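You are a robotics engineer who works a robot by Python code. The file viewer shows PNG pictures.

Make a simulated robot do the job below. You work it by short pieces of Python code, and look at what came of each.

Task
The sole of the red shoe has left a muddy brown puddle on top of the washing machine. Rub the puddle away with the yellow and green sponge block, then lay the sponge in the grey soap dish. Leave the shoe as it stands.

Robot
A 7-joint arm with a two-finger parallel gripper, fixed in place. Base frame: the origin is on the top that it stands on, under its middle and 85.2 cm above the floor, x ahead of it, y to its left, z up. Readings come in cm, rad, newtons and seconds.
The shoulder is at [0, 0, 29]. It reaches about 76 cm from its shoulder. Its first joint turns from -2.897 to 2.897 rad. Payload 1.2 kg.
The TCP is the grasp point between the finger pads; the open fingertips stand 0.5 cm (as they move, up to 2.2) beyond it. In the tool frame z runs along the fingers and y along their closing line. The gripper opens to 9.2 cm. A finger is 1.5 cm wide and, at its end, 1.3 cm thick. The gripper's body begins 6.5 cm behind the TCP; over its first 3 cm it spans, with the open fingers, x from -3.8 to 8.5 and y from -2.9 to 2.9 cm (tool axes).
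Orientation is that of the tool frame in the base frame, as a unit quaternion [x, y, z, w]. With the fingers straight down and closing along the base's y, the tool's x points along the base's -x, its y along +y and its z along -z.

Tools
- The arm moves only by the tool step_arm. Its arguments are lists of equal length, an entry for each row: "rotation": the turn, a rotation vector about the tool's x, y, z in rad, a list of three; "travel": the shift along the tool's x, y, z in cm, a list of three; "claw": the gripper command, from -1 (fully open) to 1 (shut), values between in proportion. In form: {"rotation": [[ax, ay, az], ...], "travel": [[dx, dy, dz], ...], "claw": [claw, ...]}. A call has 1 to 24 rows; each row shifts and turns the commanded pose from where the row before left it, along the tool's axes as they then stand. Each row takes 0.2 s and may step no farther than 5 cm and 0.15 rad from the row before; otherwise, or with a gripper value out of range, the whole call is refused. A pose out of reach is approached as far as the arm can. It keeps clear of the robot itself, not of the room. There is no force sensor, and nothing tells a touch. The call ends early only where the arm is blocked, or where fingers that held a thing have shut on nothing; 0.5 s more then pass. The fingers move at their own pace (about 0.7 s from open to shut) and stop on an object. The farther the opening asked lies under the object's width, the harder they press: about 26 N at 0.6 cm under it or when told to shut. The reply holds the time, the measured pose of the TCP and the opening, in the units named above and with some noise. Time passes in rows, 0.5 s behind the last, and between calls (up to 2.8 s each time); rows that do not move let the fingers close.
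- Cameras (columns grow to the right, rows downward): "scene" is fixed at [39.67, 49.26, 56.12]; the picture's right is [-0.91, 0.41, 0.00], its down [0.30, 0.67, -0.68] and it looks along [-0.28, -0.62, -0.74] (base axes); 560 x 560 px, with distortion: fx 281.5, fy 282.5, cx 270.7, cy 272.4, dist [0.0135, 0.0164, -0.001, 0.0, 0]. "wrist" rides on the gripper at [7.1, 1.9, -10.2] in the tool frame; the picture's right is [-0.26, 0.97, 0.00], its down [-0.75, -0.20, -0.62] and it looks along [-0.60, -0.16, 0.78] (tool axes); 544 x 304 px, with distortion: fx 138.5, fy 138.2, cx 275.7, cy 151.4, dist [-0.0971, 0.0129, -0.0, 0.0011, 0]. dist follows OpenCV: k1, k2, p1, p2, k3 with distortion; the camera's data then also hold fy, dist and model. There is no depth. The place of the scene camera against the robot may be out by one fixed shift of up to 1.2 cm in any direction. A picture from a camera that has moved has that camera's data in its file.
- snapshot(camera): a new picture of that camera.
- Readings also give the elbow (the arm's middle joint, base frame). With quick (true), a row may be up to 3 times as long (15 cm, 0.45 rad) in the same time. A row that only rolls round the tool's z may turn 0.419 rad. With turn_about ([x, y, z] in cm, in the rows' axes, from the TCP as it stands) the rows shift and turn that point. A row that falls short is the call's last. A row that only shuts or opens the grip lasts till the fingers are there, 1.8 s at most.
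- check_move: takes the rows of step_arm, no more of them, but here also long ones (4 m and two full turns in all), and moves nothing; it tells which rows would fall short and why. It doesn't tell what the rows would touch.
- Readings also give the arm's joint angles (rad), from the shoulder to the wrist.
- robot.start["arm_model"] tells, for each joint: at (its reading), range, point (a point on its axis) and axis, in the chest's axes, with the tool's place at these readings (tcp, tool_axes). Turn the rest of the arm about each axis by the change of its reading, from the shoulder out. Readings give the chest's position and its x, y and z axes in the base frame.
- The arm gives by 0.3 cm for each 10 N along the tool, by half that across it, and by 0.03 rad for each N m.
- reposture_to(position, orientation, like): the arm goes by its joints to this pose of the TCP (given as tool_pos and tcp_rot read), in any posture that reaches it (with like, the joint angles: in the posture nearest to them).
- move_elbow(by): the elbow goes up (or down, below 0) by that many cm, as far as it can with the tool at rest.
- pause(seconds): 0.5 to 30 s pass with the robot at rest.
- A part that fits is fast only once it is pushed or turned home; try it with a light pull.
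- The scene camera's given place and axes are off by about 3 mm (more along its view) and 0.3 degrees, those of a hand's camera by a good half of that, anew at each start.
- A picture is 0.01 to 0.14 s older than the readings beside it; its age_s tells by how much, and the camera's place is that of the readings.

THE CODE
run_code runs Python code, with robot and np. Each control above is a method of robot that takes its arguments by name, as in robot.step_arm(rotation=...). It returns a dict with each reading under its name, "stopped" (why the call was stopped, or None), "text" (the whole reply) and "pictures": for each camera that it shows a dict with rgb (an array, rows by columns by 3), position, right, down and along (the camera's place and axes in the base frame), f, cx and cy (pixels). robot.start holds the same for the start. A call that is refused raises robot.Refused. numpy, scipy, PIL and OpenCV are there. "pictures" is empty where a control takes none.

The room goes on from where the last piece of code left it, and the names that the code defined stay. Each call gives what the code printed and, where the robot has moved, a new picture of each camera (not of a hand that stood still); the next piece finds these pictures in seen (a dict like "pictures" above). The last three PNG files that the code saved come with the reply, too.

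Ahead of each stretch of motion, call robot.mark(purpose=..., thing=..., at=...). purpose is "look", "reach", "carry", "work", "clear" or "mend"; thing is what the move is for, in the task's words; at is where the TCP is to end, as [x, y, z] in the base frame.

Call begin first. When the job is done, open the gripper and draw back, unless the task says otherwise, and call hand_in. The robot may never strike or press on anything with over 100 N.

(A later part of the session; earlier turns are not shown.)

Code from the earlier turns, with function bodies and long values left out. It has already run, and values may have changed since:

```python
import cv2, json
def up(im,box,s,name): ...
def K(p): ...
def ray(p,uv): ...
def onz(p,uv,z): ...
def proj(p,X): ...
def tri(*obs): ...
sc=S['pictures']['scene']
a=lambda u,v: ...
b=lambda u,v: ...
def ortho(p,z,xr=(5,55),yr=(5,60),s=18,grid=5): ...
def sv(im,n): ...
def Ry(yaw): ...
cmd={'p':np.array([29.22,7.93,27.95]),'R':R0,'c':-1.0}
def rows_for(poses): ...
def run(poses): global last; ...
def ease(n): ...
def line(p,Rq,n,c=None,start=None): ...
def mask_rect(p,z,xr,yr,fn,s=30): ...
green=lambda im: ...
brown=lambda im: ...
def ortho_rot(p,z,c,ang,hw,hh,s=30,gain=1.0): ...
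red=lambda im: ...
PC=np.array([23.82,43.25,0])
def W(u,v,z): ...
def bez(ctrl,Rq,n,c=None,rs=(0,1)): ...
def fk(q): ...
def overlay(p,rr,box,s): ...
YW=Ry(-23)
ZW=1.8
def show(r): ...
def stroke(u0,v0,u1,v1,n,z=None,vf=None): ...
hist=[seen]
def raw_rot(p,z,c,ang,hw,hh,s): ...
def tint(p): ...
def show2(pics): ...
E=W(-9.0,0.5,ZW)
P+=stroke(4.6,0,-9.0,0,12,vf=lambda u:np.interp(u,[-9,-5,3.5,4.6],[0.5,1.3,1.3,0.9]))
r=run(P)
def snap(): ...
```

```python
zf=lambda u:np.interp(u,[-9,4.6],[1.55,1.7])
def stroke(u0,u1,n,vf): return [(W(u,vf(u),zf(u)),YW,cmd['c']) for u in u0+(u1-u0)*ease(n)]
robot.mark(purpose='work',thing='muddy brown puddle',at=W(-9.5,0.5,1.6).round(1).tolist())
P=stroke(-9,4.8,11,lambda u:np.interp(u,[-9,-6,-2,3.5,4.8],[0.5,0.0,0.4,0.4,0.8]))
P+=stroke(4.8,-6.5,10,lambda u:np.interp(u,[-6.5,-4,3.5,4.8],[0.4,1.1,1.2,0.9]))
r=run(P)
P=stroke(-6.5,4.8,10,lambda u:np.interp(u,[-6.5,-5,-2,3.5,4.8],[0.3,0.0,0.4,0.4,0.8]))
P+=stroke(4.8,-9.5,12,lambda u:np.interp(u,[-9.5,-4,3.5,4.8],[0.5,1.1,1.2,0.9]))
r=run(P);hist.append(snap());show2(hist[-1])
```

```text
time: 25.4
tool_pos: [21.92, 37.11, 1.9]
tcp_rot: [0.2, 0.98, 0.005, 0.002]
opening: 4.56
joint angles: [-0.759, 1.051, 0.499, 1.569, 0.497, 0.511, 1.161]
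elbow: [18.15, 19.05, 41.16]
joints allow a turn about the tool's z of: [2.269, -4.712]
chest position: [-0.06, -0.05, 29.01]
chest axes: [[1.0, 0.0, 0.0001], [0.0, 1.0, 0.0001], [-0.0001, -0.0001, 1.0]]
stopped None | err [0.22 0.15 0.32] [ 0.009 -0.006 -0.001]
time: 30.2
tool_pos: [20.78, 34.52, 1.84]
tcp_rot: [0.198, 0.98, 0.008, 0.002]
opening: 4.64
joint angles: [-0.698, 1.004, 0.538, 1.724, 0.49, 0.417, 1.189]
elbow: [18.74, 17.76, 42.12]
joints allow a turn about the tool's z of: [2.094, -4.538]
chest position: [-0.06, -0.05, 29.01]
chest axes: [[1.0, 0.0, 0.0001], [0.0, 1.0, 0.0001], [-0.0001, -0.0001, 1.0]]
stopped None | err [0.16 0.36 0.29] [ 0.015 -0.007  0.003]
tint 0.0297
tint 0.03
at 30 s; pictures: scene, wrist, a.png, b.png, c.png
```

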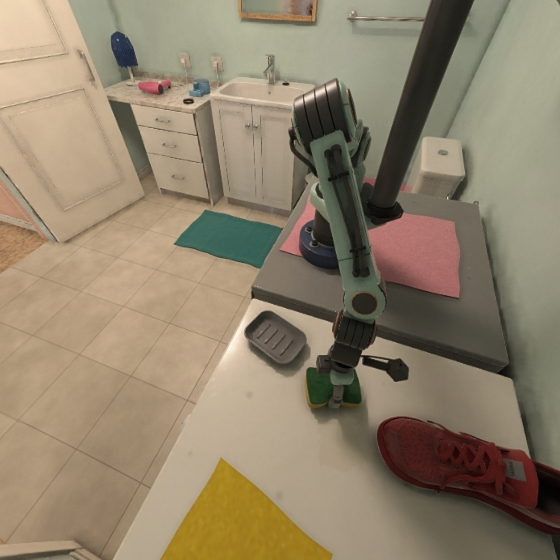

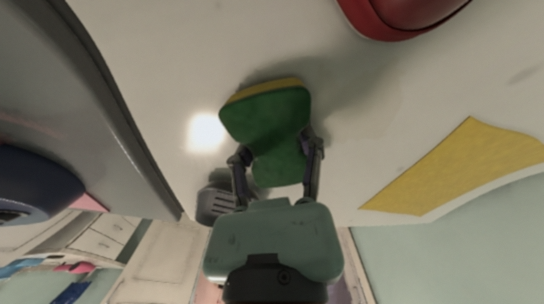

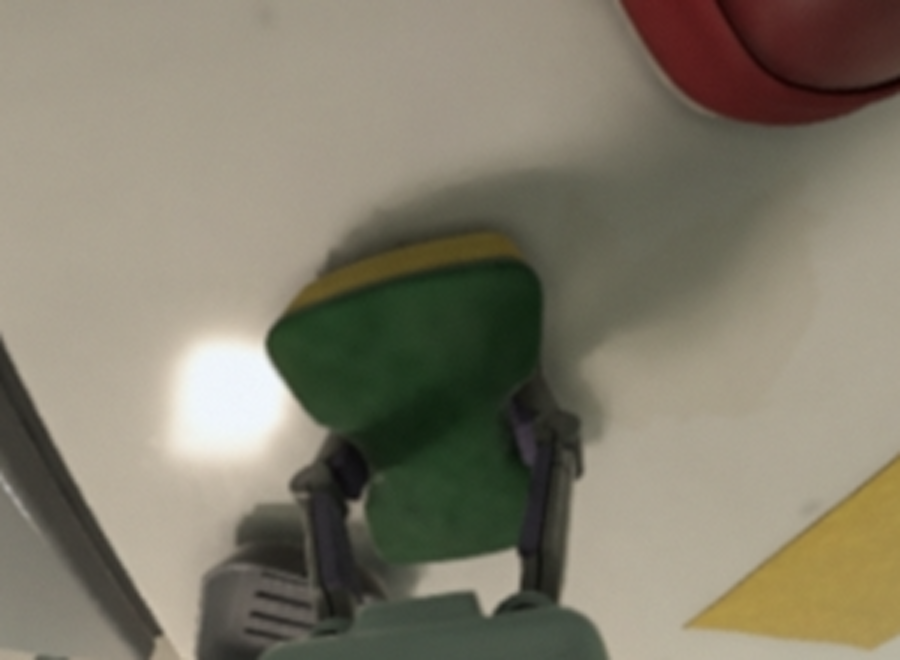

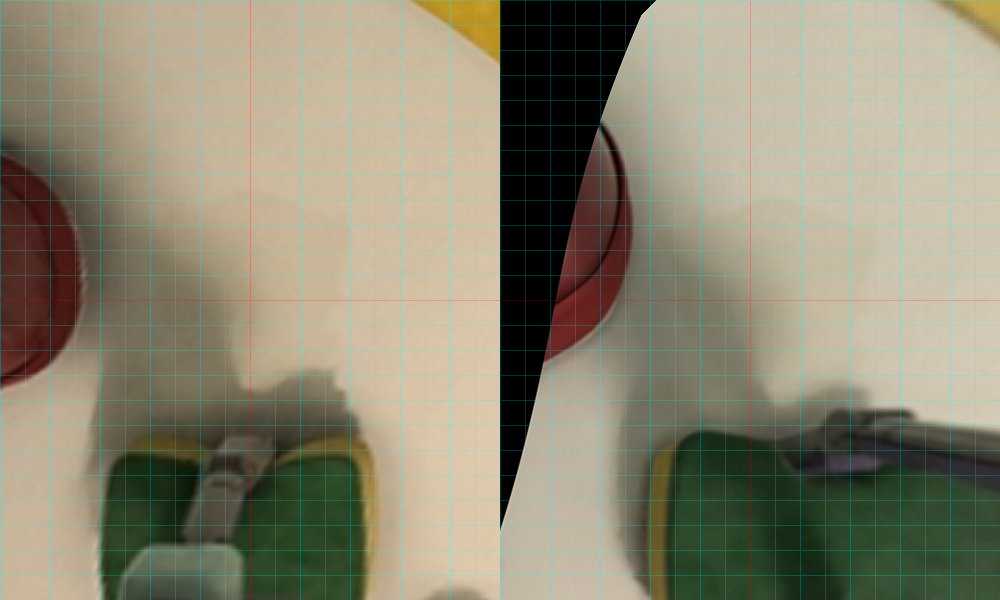

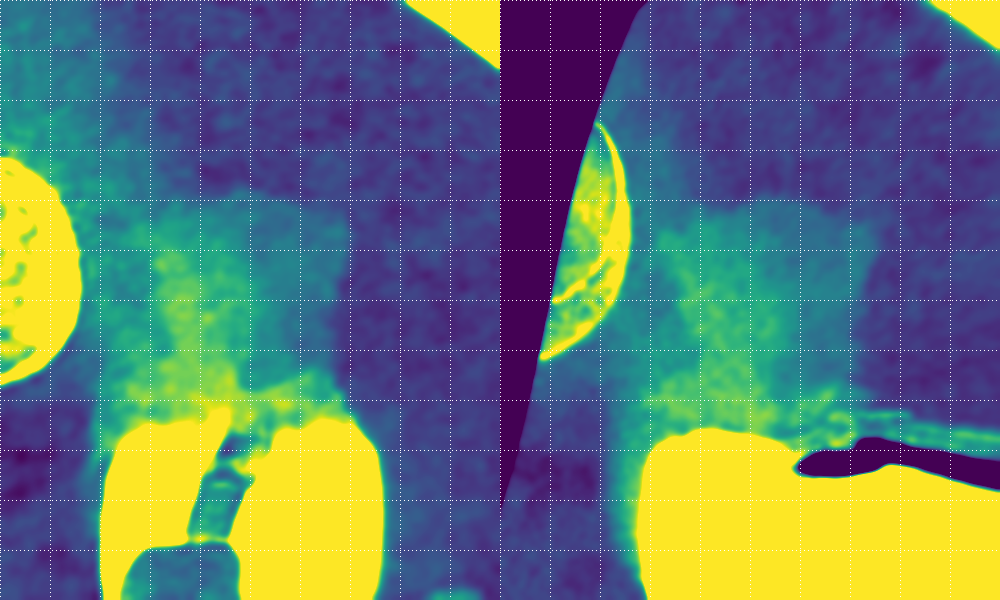

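```python
robot.mark(purpose='work',thing='muddy brown puddle',at=W(-9.5,0.5,1.6).round(1).tolist())
P=stroke(-9.5,4.9,12,lambda u:np.interp(u,[-9.5,-6,-2,3.5,4.9],[0.5,0.0,0.4,0.4,0.8]))
P+=stroke(4.9,-7.5,11,lambda u:np.interp(u,[-7.5,-4,3.5,4.9],[0.4,1.1,1.2,0.9]))
r=run(P)
P=stroke(-7.5,4.9,11,lambda u:np.interp(u,[-7.5,-5,-2,3.5,4.9],[0.3,0.0,0.4,0.4,0.8]))
P+=stroke(4.9,-9.5,12,lambda u:np.interp(u,[-9.5,-4,3.5,4.9],[0.5,0.9,1.0,0.9]))
r=run(P);hist.append(snap());show2(hist[-1])
```

```text
time: 36.0
tool_pos: [21.45, 36.33, 1.79]
tcp_rot: [0.201, 0.98, 0.004, 0.003]
opening: 4.55
joint angles: [-0.705, 1.058, 0.583, 1.611, 0.572, 0.468, 1.133]
elbow: [18.97, 18.47, 41.08]
joints allow a turn about the tool's z of: [2.094, -4.712]
chest position: [-0.06, -0.05, 29.01]
chest axes: [[1.0, 0.0, 0.0001], [0.0, 1.0, 0.0001], [-0.0001, -0.0001, 1.0]]
stopped None | err [0.14 0.29 0.22] [ 0.007 -0.007 -0.003]
time: 40.9
tool_pos: [20.93, 34.71, 2.03]
tcp_rot: [0.2, 0.98, 0.004, 0.002]
opening: 4.55
joint angles: [-0.646, 1.042, 0.637, 1.703, 0.595, 0.412, 1.136]
elbow: [19.8, 17.43, 41.6]
joints allow a turn about the tool's z of: [2.094, -4.538]
chest position: [-0.06, -0.05, 29.01]
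chest axes: [[1.0, 0.0, 0.0001], [0.0, 1.0, 0.0001], [-0.0001, -0.0001, 1.0]]
stopped None | err [0.31 0.55 0.48] [ 0.007 -0.006 -0.001]
tint 0.0091
tint 0.0076
at 41 s; pictures: scene, wrist, a.png, b.png, c.png
```

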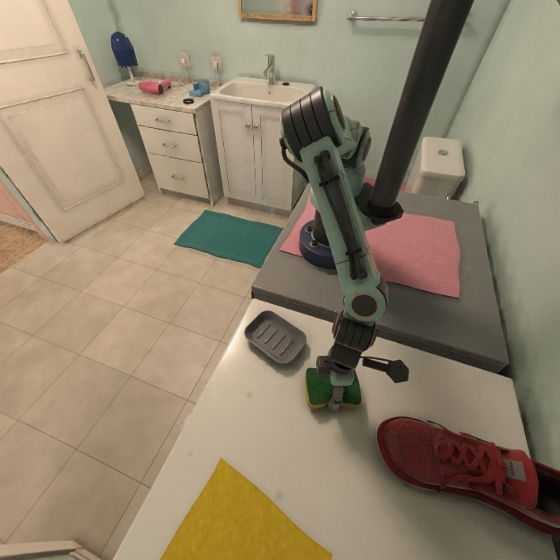

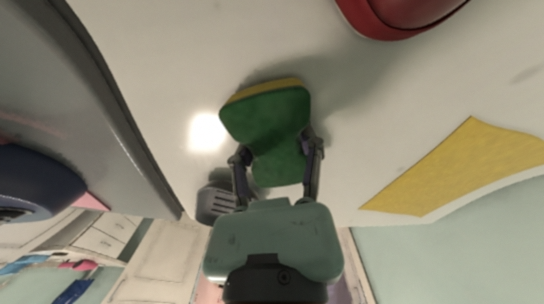

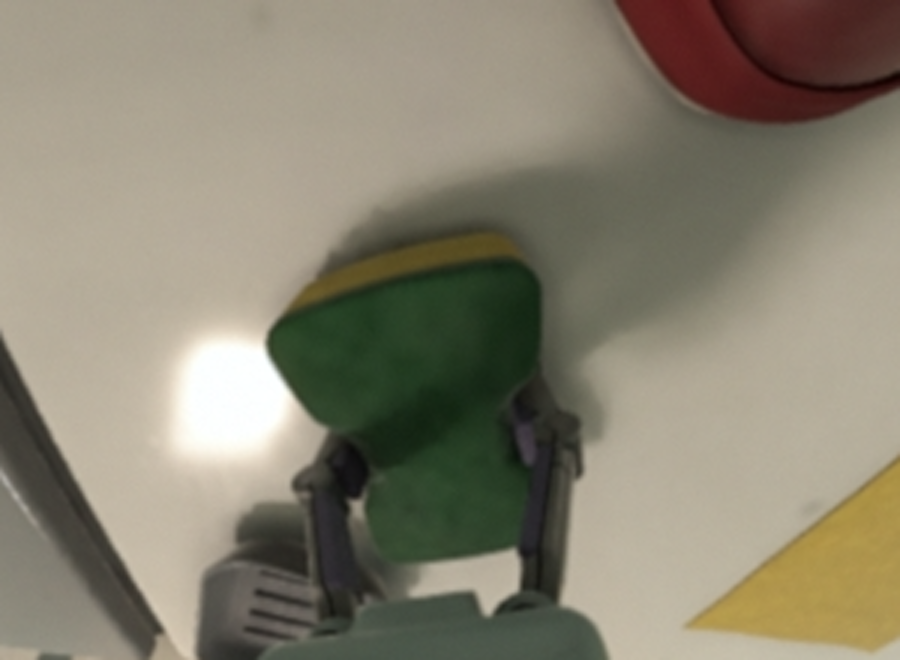

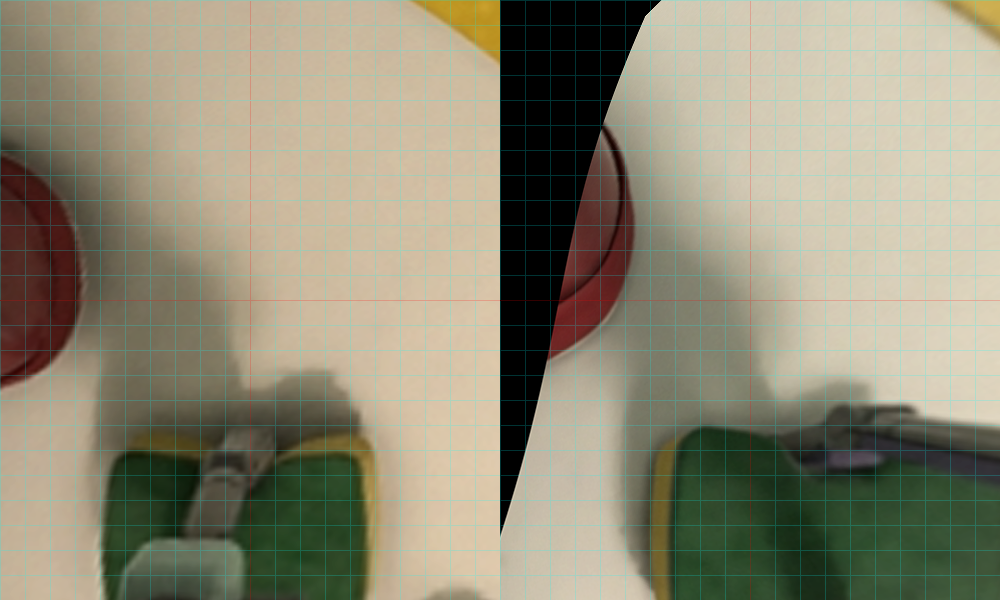

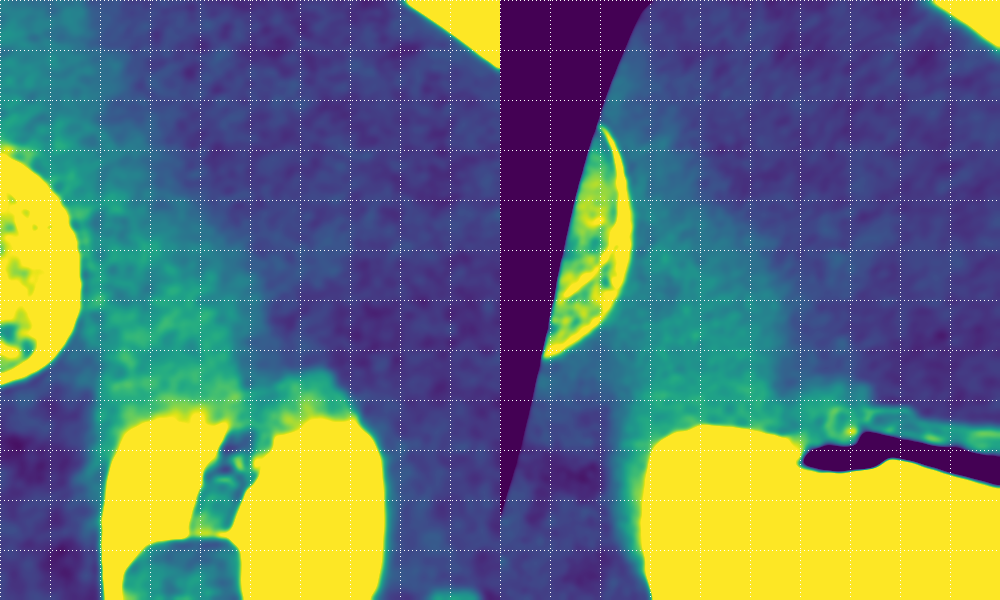

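```python
def feats(p):
    im,A,B=raw_rot(p,-0.95,PC[:2],-23,10,12,18);L=np.log(cv2.GaussianBlur(im,(0,0),3)+1)
    L=L-np.median(L[(A>6.5)&(abs(B)<4)],0);return L,A,B
def resid(p,co):
    L,A,B=feats(p);t=L[...,0]*0.5+L[...,1]*0.5-L[...,2];g=L[...,1]
    d=t-np.polyval(co,g)
    print(round(float(np.median(d[(A>-2)&(A<0.5)&(B>-3)&(B<2)])),4),round(float(np.median(d[(A>1)&(A<3)&(B>0)&(B<2.5)])),4),end=' | ')
    return cv2.applyColorMap(np.clip((d+0.02)/0.08*255,0,255).astype('uint8'),cv2.COLORMAP_VIRIDIS)[...,::-1]
rowsim=[];cos={}
for cam in ('scene','wrist'):
    L,A,B=feats(hist[-1][cam]);o=0 if cam=='scene' else 0.9
    m=((A>-5.3+o)&(A<6)&(B>4.8)&(B<9))|((A>-5.2+o)&(A<-4.1+o)&(B>-1.5)&(B<1))|((A>5.5)&(abs(B)<4))
    co=np.polyfit(L[...,1][m],(L[...,0]*.5+L[...,1]*.5-L[...,2])[m],1);cos[cam]=co;print(cam,co)
    rowsim.append(np.hstack([resid(h[cam],co) for h in hist]));print()
sv(np.vstack(rowsim),'c.png')
up(hist[-1]['scene']['rgb'],(295,350,385,430),10,'a.png')
```

```text
scene [-0.06203237 -0.00029078]
0.0962 0.0973 | 0.073 0.0724 | 0.0371 0.0294 | 0.0122 0.0073 | 
wrist [-0.047297    0.00117479]
0.086 0.0939 | 0.0633 0.0706 | 0.0316 0.0284 | 0.0083 0.0058 |
at 41 s; pictures: c.png, a.png
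```

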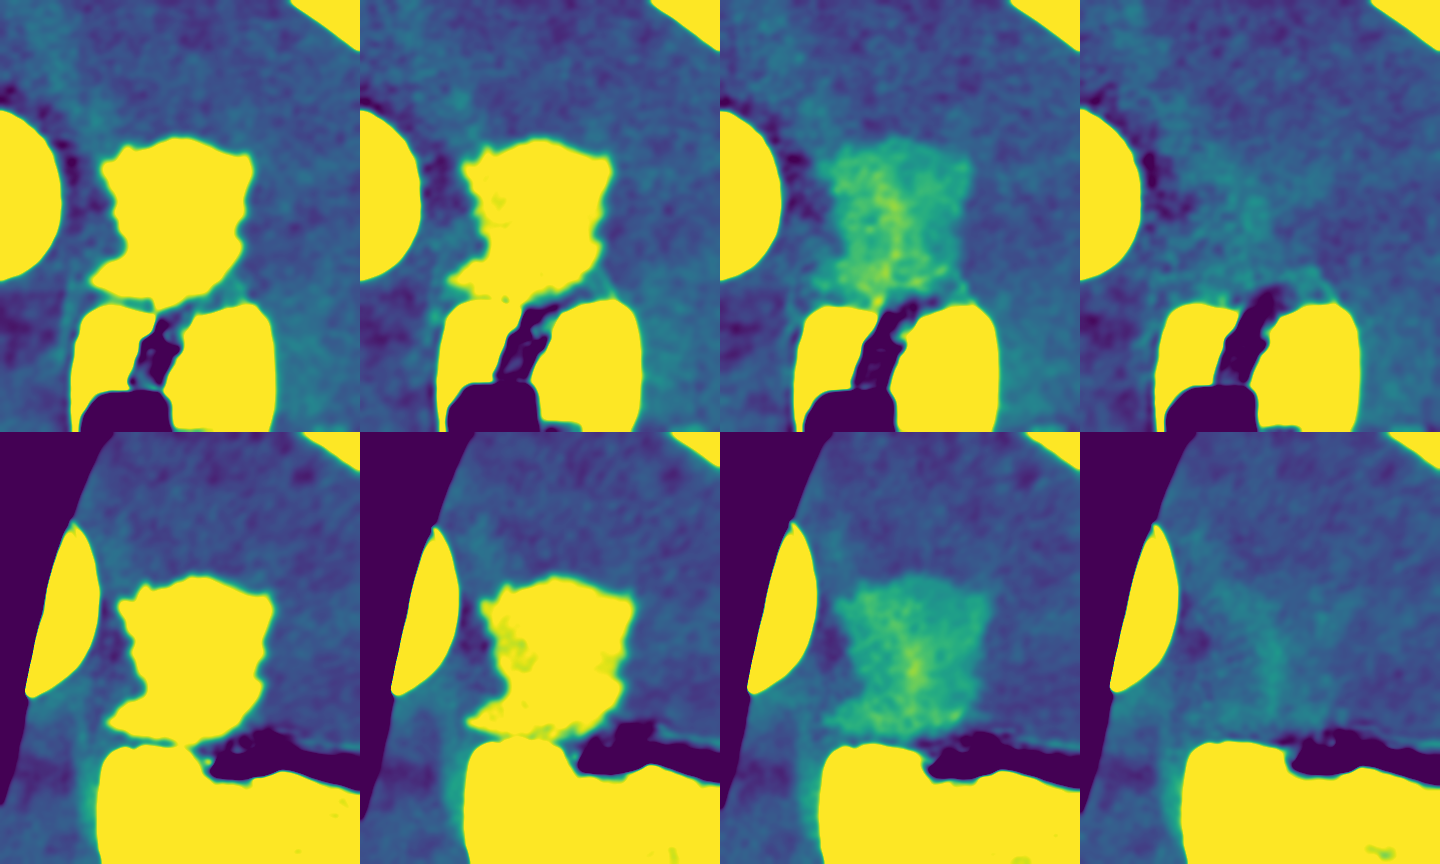

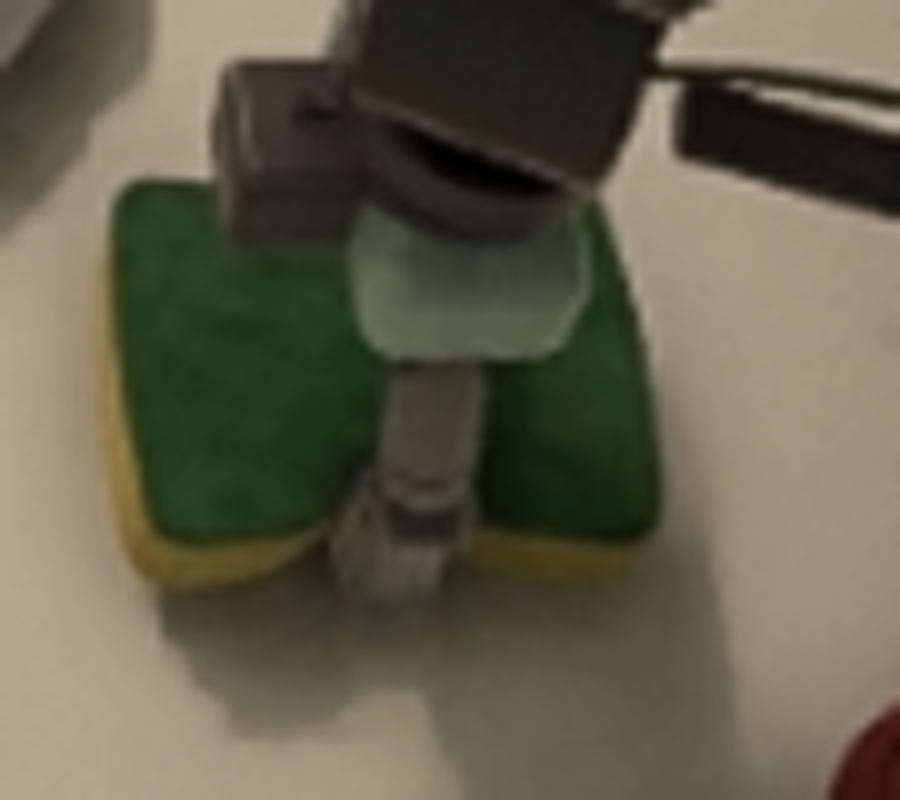

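```python
robot.mark(purpose='work',thing='muddy brown puddle',at=W(-9.5,0.6,1.6).round(1).tolist())
P=stroke(-9.5,4.9,12,lambda u:np.interp(u,[-9.5,-6,-2,3.5,4.9],[0.5,0.0,0.4,0.4,0.9]))
P+=stroke(4.9,-9.5,12,lambda u:np.interp(u,[-9.5,-4,2.5,4.9],[0.6,1.8,1.8,1.0]))
r=run(P);hist.append(snap());show2(hist[-1])
sv(np.vstack([np.hstack([resid(h[cam],cos[cam]) for h in hist[-3:]]) for cam in cos]),'c.png')
```

```text
time: 46.0
tool_pos: [20.91, 34.5, 1.97]
tcp_rot: [0.2, 0.98, 0.005, 0.002]
opening: 4.62
joint angles: [-0.609, 1.065, 0.7, 1.705, 0.654, 0.391, 1.108]
elbow: [20.64, 16.45, 41.04]
joints allow a turn about the tool's z of: [2.094, -4.538]
chest position: [-0.06, -0.05, 29.01]
chest axes: [[1.0, 0.0, 0.0001], [0.0, 1.0, 0.0001], [-0.0001, -0.0001, 1.0]]
stopped None | err [0.2  0.38 0.42] [ 0.009 -0.006 -0.001]
tint 0.0095
tint 0.0092
0.0371 0.0294 | 0.0122 0.0073 | 0.0148 0.0083 | 0.0316 0.0284 | 0.0083 0.0058 | 0.0111 0.0077 |
at 46 s; pictures: scene, wrist, a.png, b.png, c.png
```

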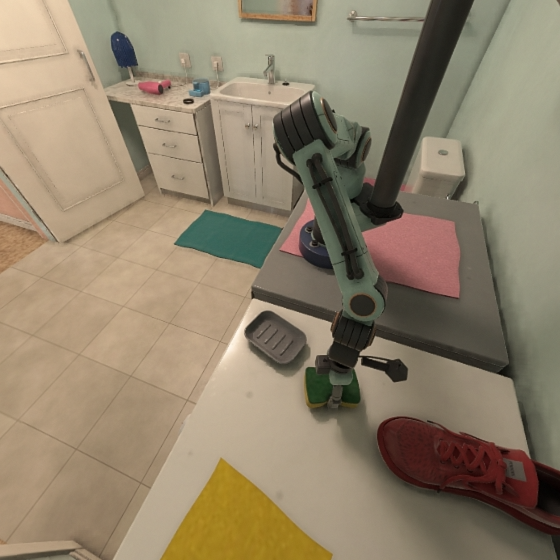

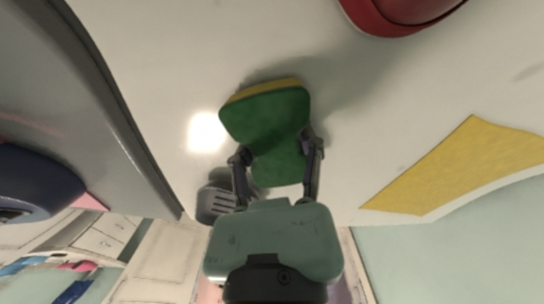

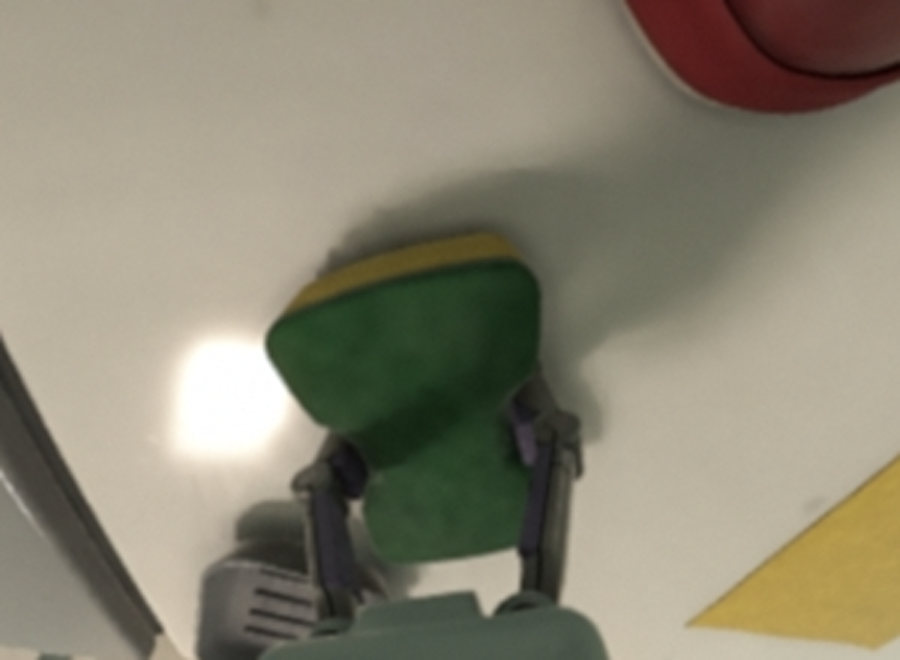

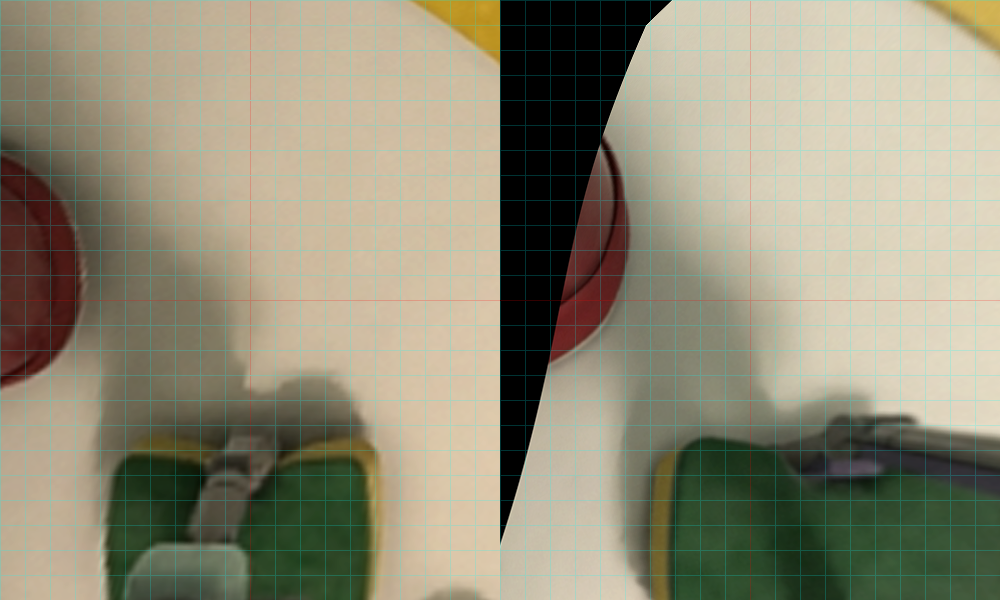

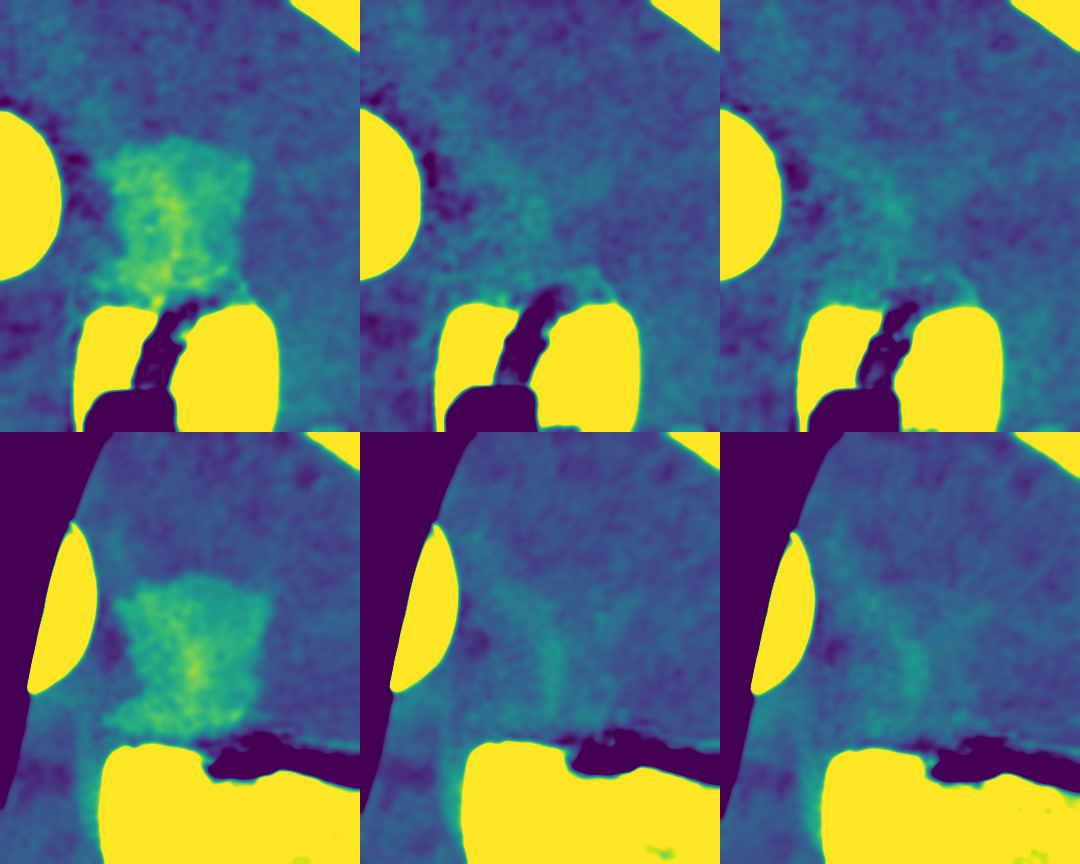

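```python
E=np.array([26.4,20.6,7.0])
P=bez([cmd['p']+[0,0,8],cmd['p']+[1.5,-4,8.5],E+[-0.5,1.5,3],E],Ry(-63.5),12,None,(0.12,0.95))
print(np.round([p[0] for p in P],1));print(robot.check_move(**rows_for(P))['text'])
robot.mark(purpose='carry',thing='sponge to the grey soap dish',at=[26.4,20.6,3.0])
r=run(P);r5=r;p5=snap()
up(p5['wrist']['rgb'],(160,0,400,220),4,'a.png');up(p5['scene']['rgb'],(220,270,420,490),5,'b.png')
sv(np.vstack([np.hstack([ortho_rot(p,z,(26.0,20.9),26.5,7,8,28,1.4) for z in (-0.3,1.6,6.9)]) for p in (p5['scene'],p5['wrist'])]),'c.png')
```

```text
[[20.7 34.1  2.2]
 [20.8 34.   3.7]
 [20.9 33.5  5.6]
 [21.3 32.6  7.3]
 [22.  30.9  8.5]
 [22.9 28.8  9.2]
 [24.  26.4  9.3]
 [24.9 24.1  9. ]
 [25.7 22.3  8.5]
 [26.2 21.2  7.8]
 [26.4 20.7  7.2]
 [26.4 20.6  7. ]]
every row is in reach
time: 48.9
tool_pos: [26.43, 20.34, 6.88]
tcp_rot: [0.524, 0.851, 0.0, 0.0]
opening: 4.46
joint angles: [-0.106, 0.82, 0.805, 2.068, 0.597, 0.365, 1.588]
elbow: [22.2, 4.7, 47.25]
joints allow a turn about the tool's z of: [1.396, -4.712]
chest position: [-0.06, -0.05, 29.01]
chest axes: [[1.0, 0.0, 0.0], [0.0, 1.0, 0.0], [0.0, 0.0, 1.0]]
stopped None | err [ 0.03 -0.26 -0.12] [0.    0.    0.004]
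at 49 s; pictures: scene, wrist, a.png, b.png, c.png
```

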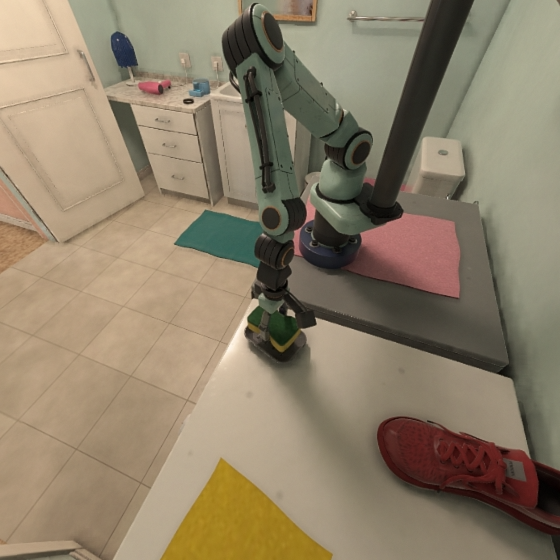

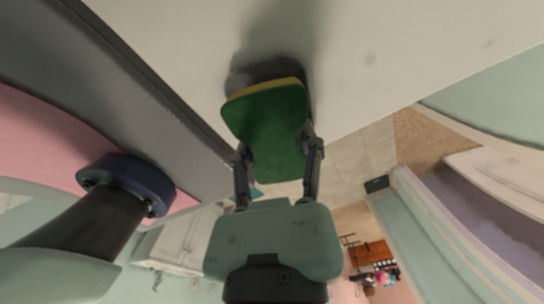

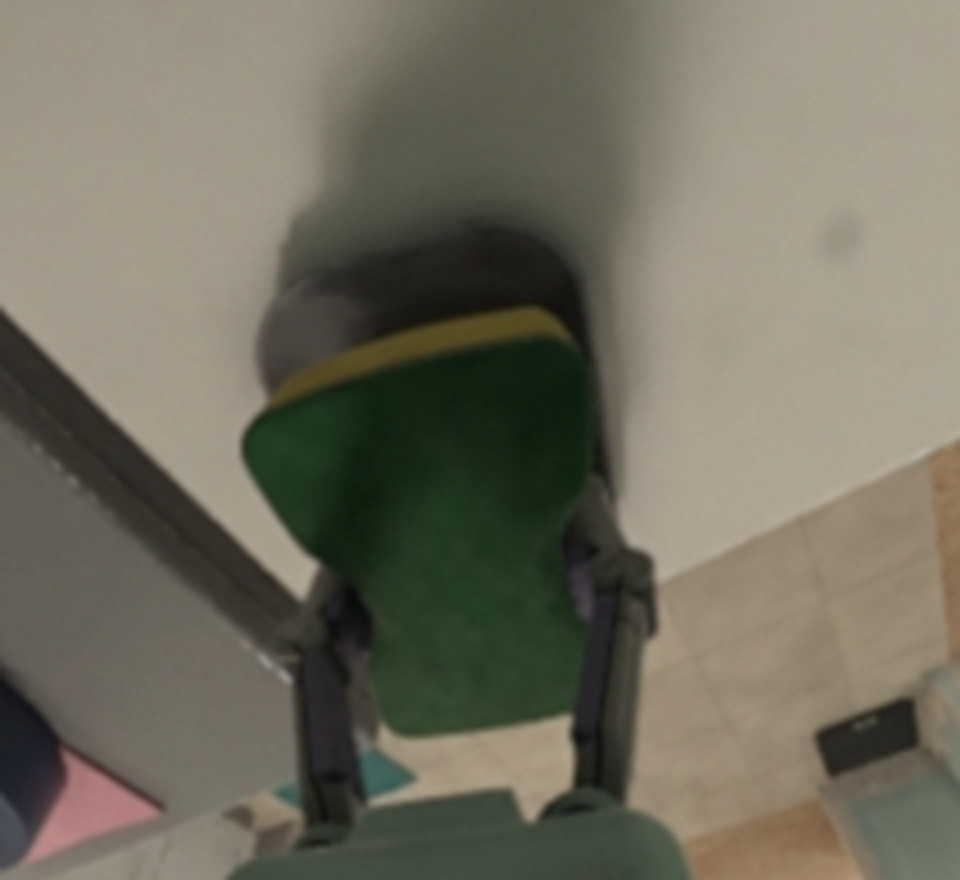

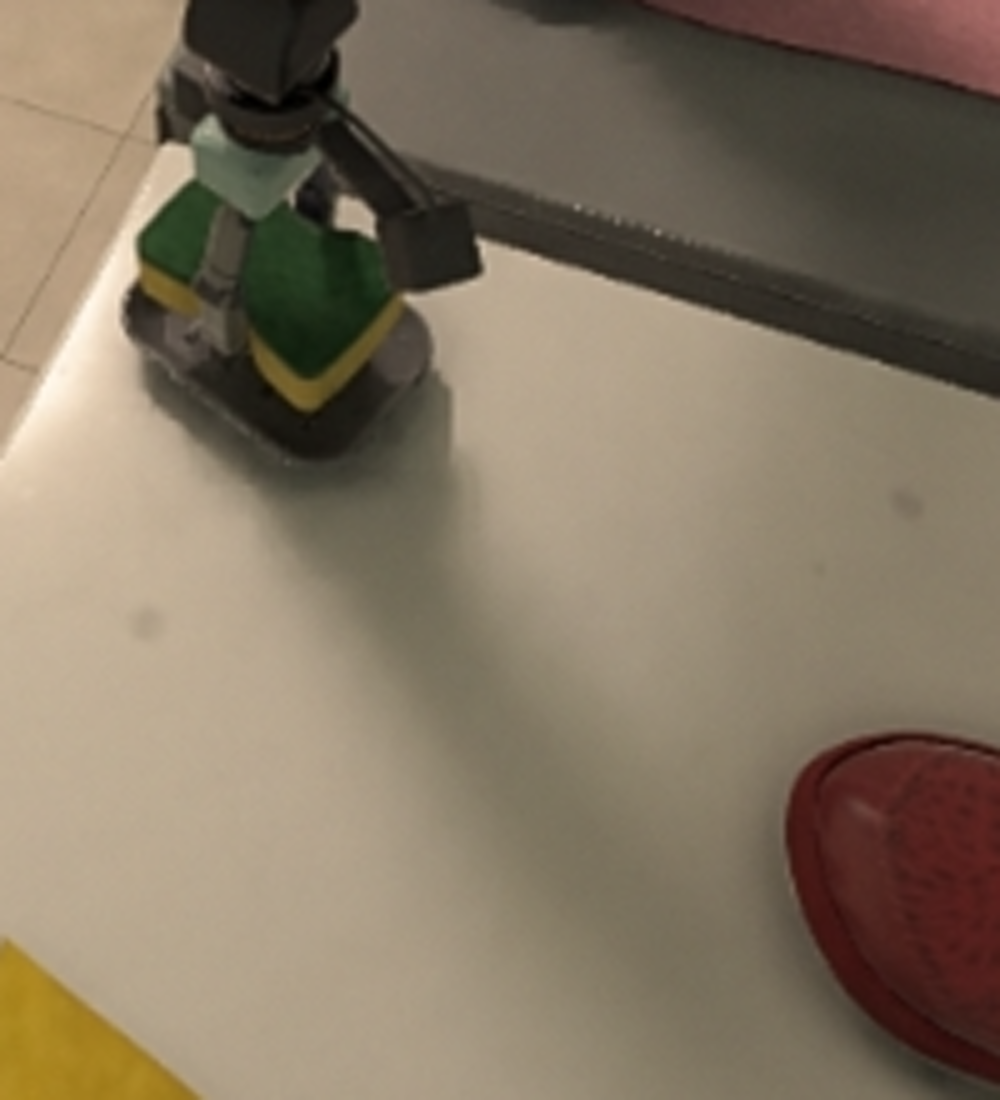

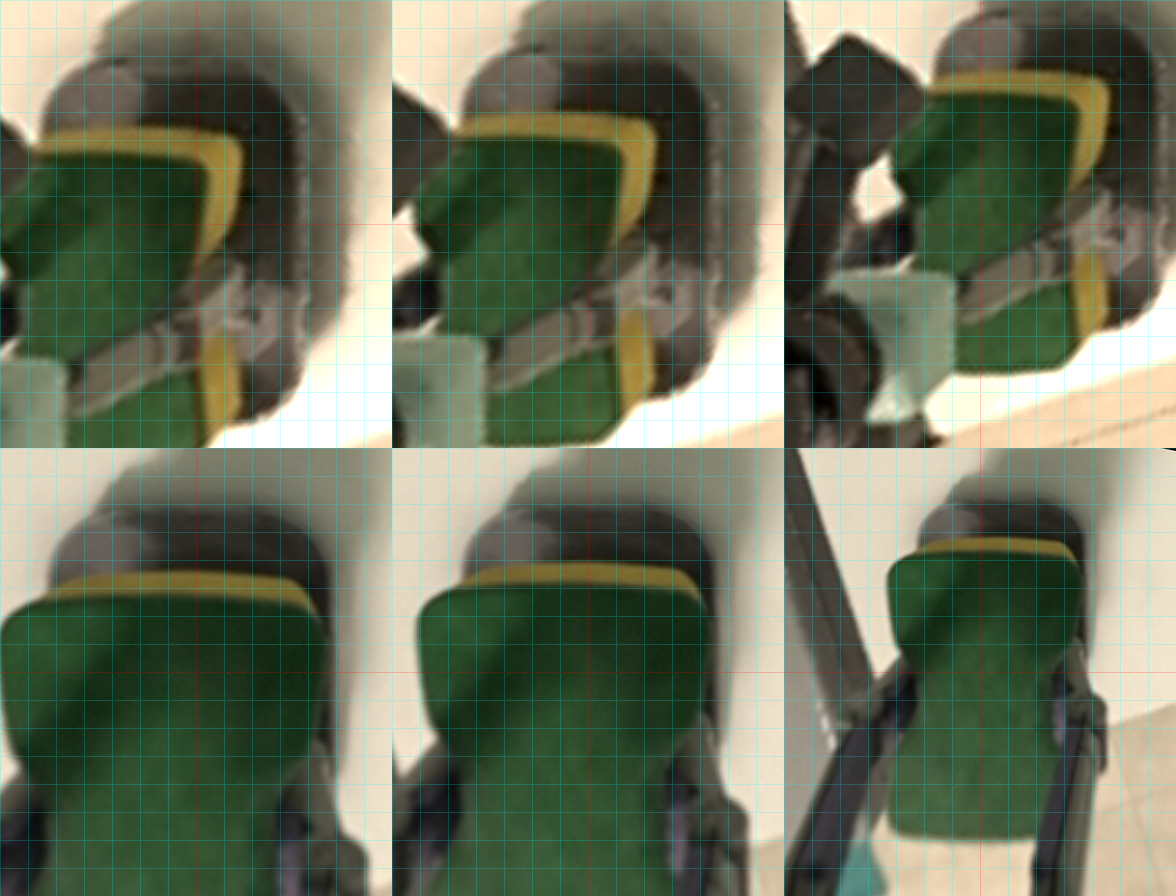

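```python
sv(np.hstack([resid(p5['scene'],cos['scene']),resid(hist[2]['scene'],cos['scene'])]),'c.png')
E=np.array([26.13,20.88,3.3])
robot.mark(purpose='carry',thing='sponge into the grey soap dish',at=E.tolist())
r=run(line(E,Ry(-63.5),6));p6=snap()
up(np.clip(p6['wrist']['rgb']*1.5,0,255).astype('uint8'),(170,20,380,220),5,'a.png');up(np.clip(p6['scene']['rgb']*1.3,0,255).astype('uint8'),(230,285,330,380),10,'b.png')
```

```text
0.0164 0.0203 | 0.0371 0.0294 | time: 50.6
tool_pos: [26.07, 20.94, 3.23]
tcp_rot: [0.524, 0.851, 0.0, 0.0]
opening: 4.46
joint angles: [-0.157, 0.935, 0.75, 2.044, 0.602, 0.262, 1.588]
elbow: [23.95, 6.01, 44.44]
joints allow a turn about the tool's z of: [1.396, -4.712]
chest position: [-0.06, -0.05, 29.01]
chest axes: [[1.0, 0.0, 0.0], [0.0, 1.0, 0.0], [0.0, 0.0, 1.0]]
stopped None | err [-0.06  0.06 -0.07] [0.    0.    0.004]
at 51 s; pictures: scene, wrist, c.png, a.png, b.png
```

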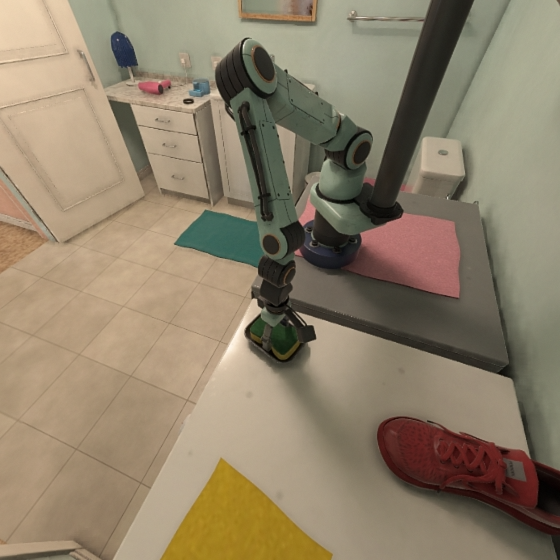

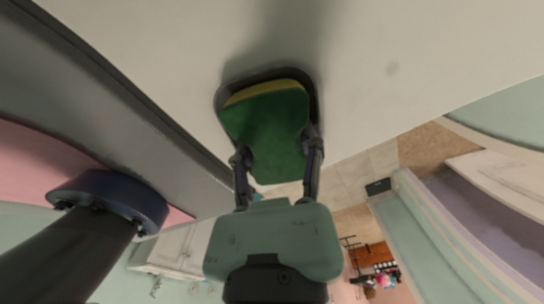

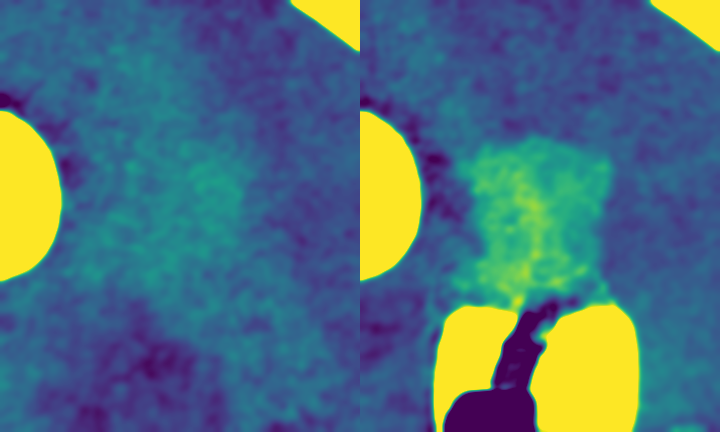

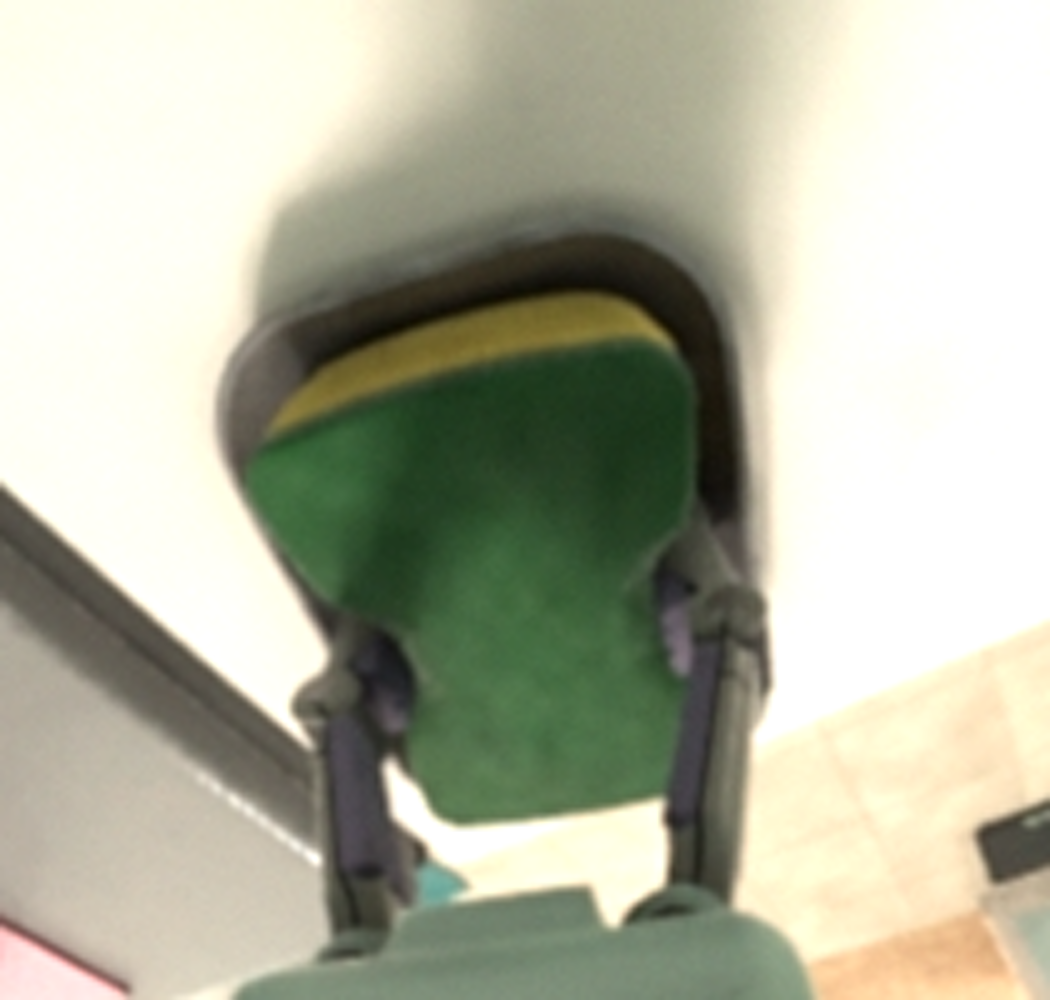

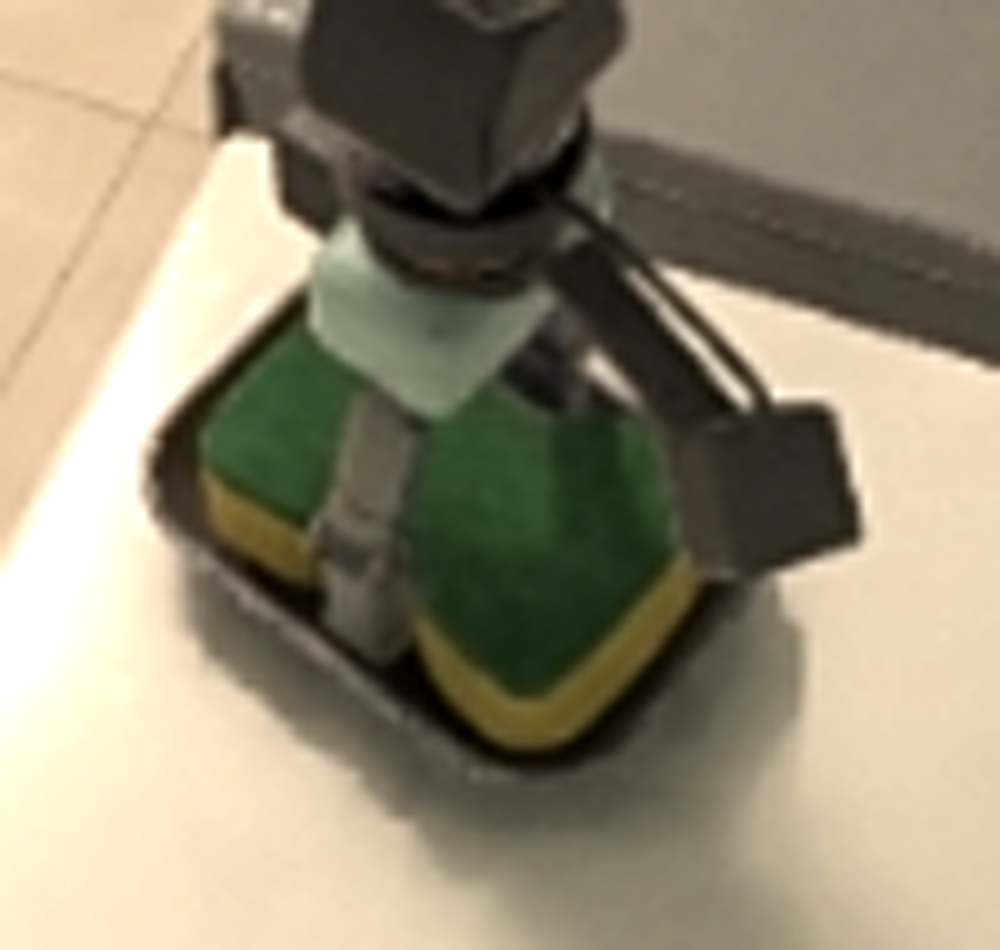

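```python
L0,A,B=feats(hist[0]['scene']);t0=(L0[...,0]+L0[...,1])/2-L0[...,2]-np.polyval(cos['scene'],L0[...,1])
film=((t0>0.05)&(A>-5.5)&(B>-4.6)&(B<6)).astype('uint8')
k=lambda n:cv2.getStructuringElement(cv2.MORPH_ELLIPSE,(n,n))
inn=(cv2.erode(film,k(9))>0)&~(cv2.erode(film,k(27))>0);out=(cv2.dilate(film,k(27))>0)&~(cv2.dilate(film,k(9))>0)
cm=lambda d,lo,hi:cv2.applyColorMap(np.clip((d-lo)/(hi-lo)*255,0,255).astype('uint8'),cv2.COLORMAP_VIRIDIS)[...,::-1]
ims=[]
fs=cv2.GaussianBlur(film.astype('f'),(0,0),3)
for n,p in (('4 strokes',hist[1]['scene']),('8',hist[2]['scene']),('12',hist[3]['scene']),('14',hist[4]['scene']),('p5',p5['scene']),('p6',p6['scene'])):
    L,_,_=feats(p);m=(cv2.dilate(film,k(61))>0)&(A>-5.3)&(B>-3)
    x,y=A[m]/5,B[m]/5
    X=np.stack([fs[m],L[...,1][m],L[...,1][m]**2]+[x**i*y**j for i in range(5) for j in range(5-i)],1)
    print(n,'step at film outline',np.linalg.lstsq(X,(L[...,0]/2+L[...,1]/2-L[...,2])[m],rcond=None)[0][0].round(4))
    if n[0]=='p': ims.append(np.hstack([cm(L[...,1],-.4,.1),cm(L[...,0]-L[...,1],-.08,.03),cm(L[...,1]-L[...,2],-.03,.08),cm(L[...,0]-L[...,2],-.05,.05)]))
sv(np.vstack(ims),'c.png')
```

```text
4 strokes step at film outline 0.0542
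8 step at film outline 0.0189
12 step at film outline 0.004
14 step at film outline 0.0029
p5 step at film outline 0.0036
p6 step at film outline 0.0052
at 51 s; pictures: c.png
```

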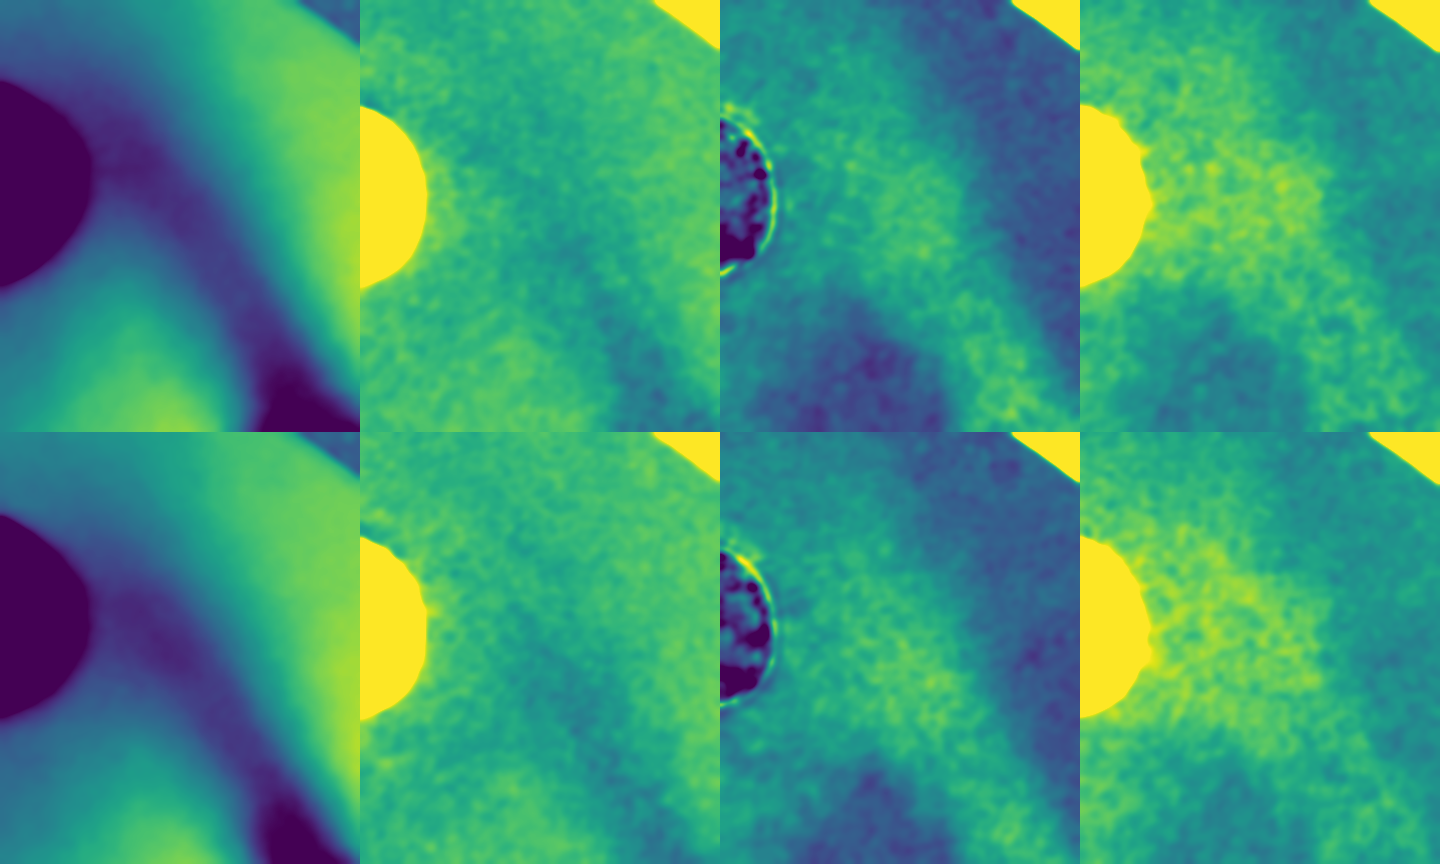

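```python
def step(p,film,shift=(0,0),o=0):
    f=np.roll(film,shift,(0,1));fs=cv2.GaussianBlur(f.astype('f'),(0,0),3)
    L,_,_=feats(p);m=(cv2.dilate(f,k(51))>0)&~(cv2.erode(f,k(51))>0)&np.roll((A>-1.5+o)&(B>-2),shift,(0,1))
    x,y=A[m]/5,B[m]/5
    X=np.stack([fs[m]]+[x**i*y**j for i in range(5) for j in range(5-i)],1)
    return float(np.linalg.lstsq(X,(L[...,0]-L[...,2])[m],rcond=None)[0][0].round(4))
print('scene',[step(h['scene'],film) for h in hist+[p5,p6]])
print('wrist',[step(h['wrist'],film,(6,17)) for h in hist])
print('null',[step(h['scene'],film,s) for h in (hist[3],hist[4],p5,p6) for s in ((-60,40),(-80,10))])
```

```text
scene [0.0963, 0.0675, 0.0265, 0.0037, 0.0034, 0.0059, 0.0098]
wrist [0.0793, 0.0497, 0.0244, 0.0051, 0.0057]
null [-0.0009, 0.001, -0.0001, 0.0008, -0.0034, 0.0006, 0.0006, 0.001]
at 51 s; pictures: none, as the robot has not moved
```

```python
p0=cmd['p'].copy();Rq=cmd['R']
robot.mark(purpose='clear',thing='sponge in the grey soap dish',at=(p0+[0,0,15]).tolist())
P=[(p0+[0,0,0.1],Rq,-0.15),(p0+[0,0,0.25],Rq,-0.3),(p0+[0,0,0.35],Rq,-0.48),(p0+[0,0,0.45],Rq,-0.65),(p0+[0,0,0.6],Rq,-0.8)]
P+=line(p0+[0,0,15],Rq,8,-1.0,start=P[-1])
r=run(P);p7=snap()
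up(np.clip(p7['wrist']['rgb']*1.2,0,255).astype('uint8'),(180,0,360,170),5,'a.png');up(p7['scene']['rgb'],(220,290,440,490),5,'b.png')
sv(np.clip(np.abs(p7['scene']['rgb'].astype(int)-sc['rgb'])*3,0,255).astype('uint8'),'c.png');print(step(p7['scene'],film))
```

```text
time: 53.7
tool_pos: [26.4, 20.92, 18.3]
tcp_rot: [0.526, 0.851, 0.002, -0.001]
opening: 8.93
joint angles: [-0.003, 0.501, 0.927, 2.018, 0.536, 0.728, 1.595]
elbow: [15.72, 2.65, 53.65]
joints allow a turn about the tool's z of: [1.571, -4.712]
chest position: [-0.06, -0.05, 29.01]
chest axes: [[1.0, 0.0, 0.0], [0.0, 1.0, 0.0], [0.0, 0.0, 1.0]]
stopped None | err [0.27 0.04 0.  ] [ 0.004 -0.     0.001]
-0.0023
at 54 s; pictures: scene, wrist, a.png, b.png, c.png
```

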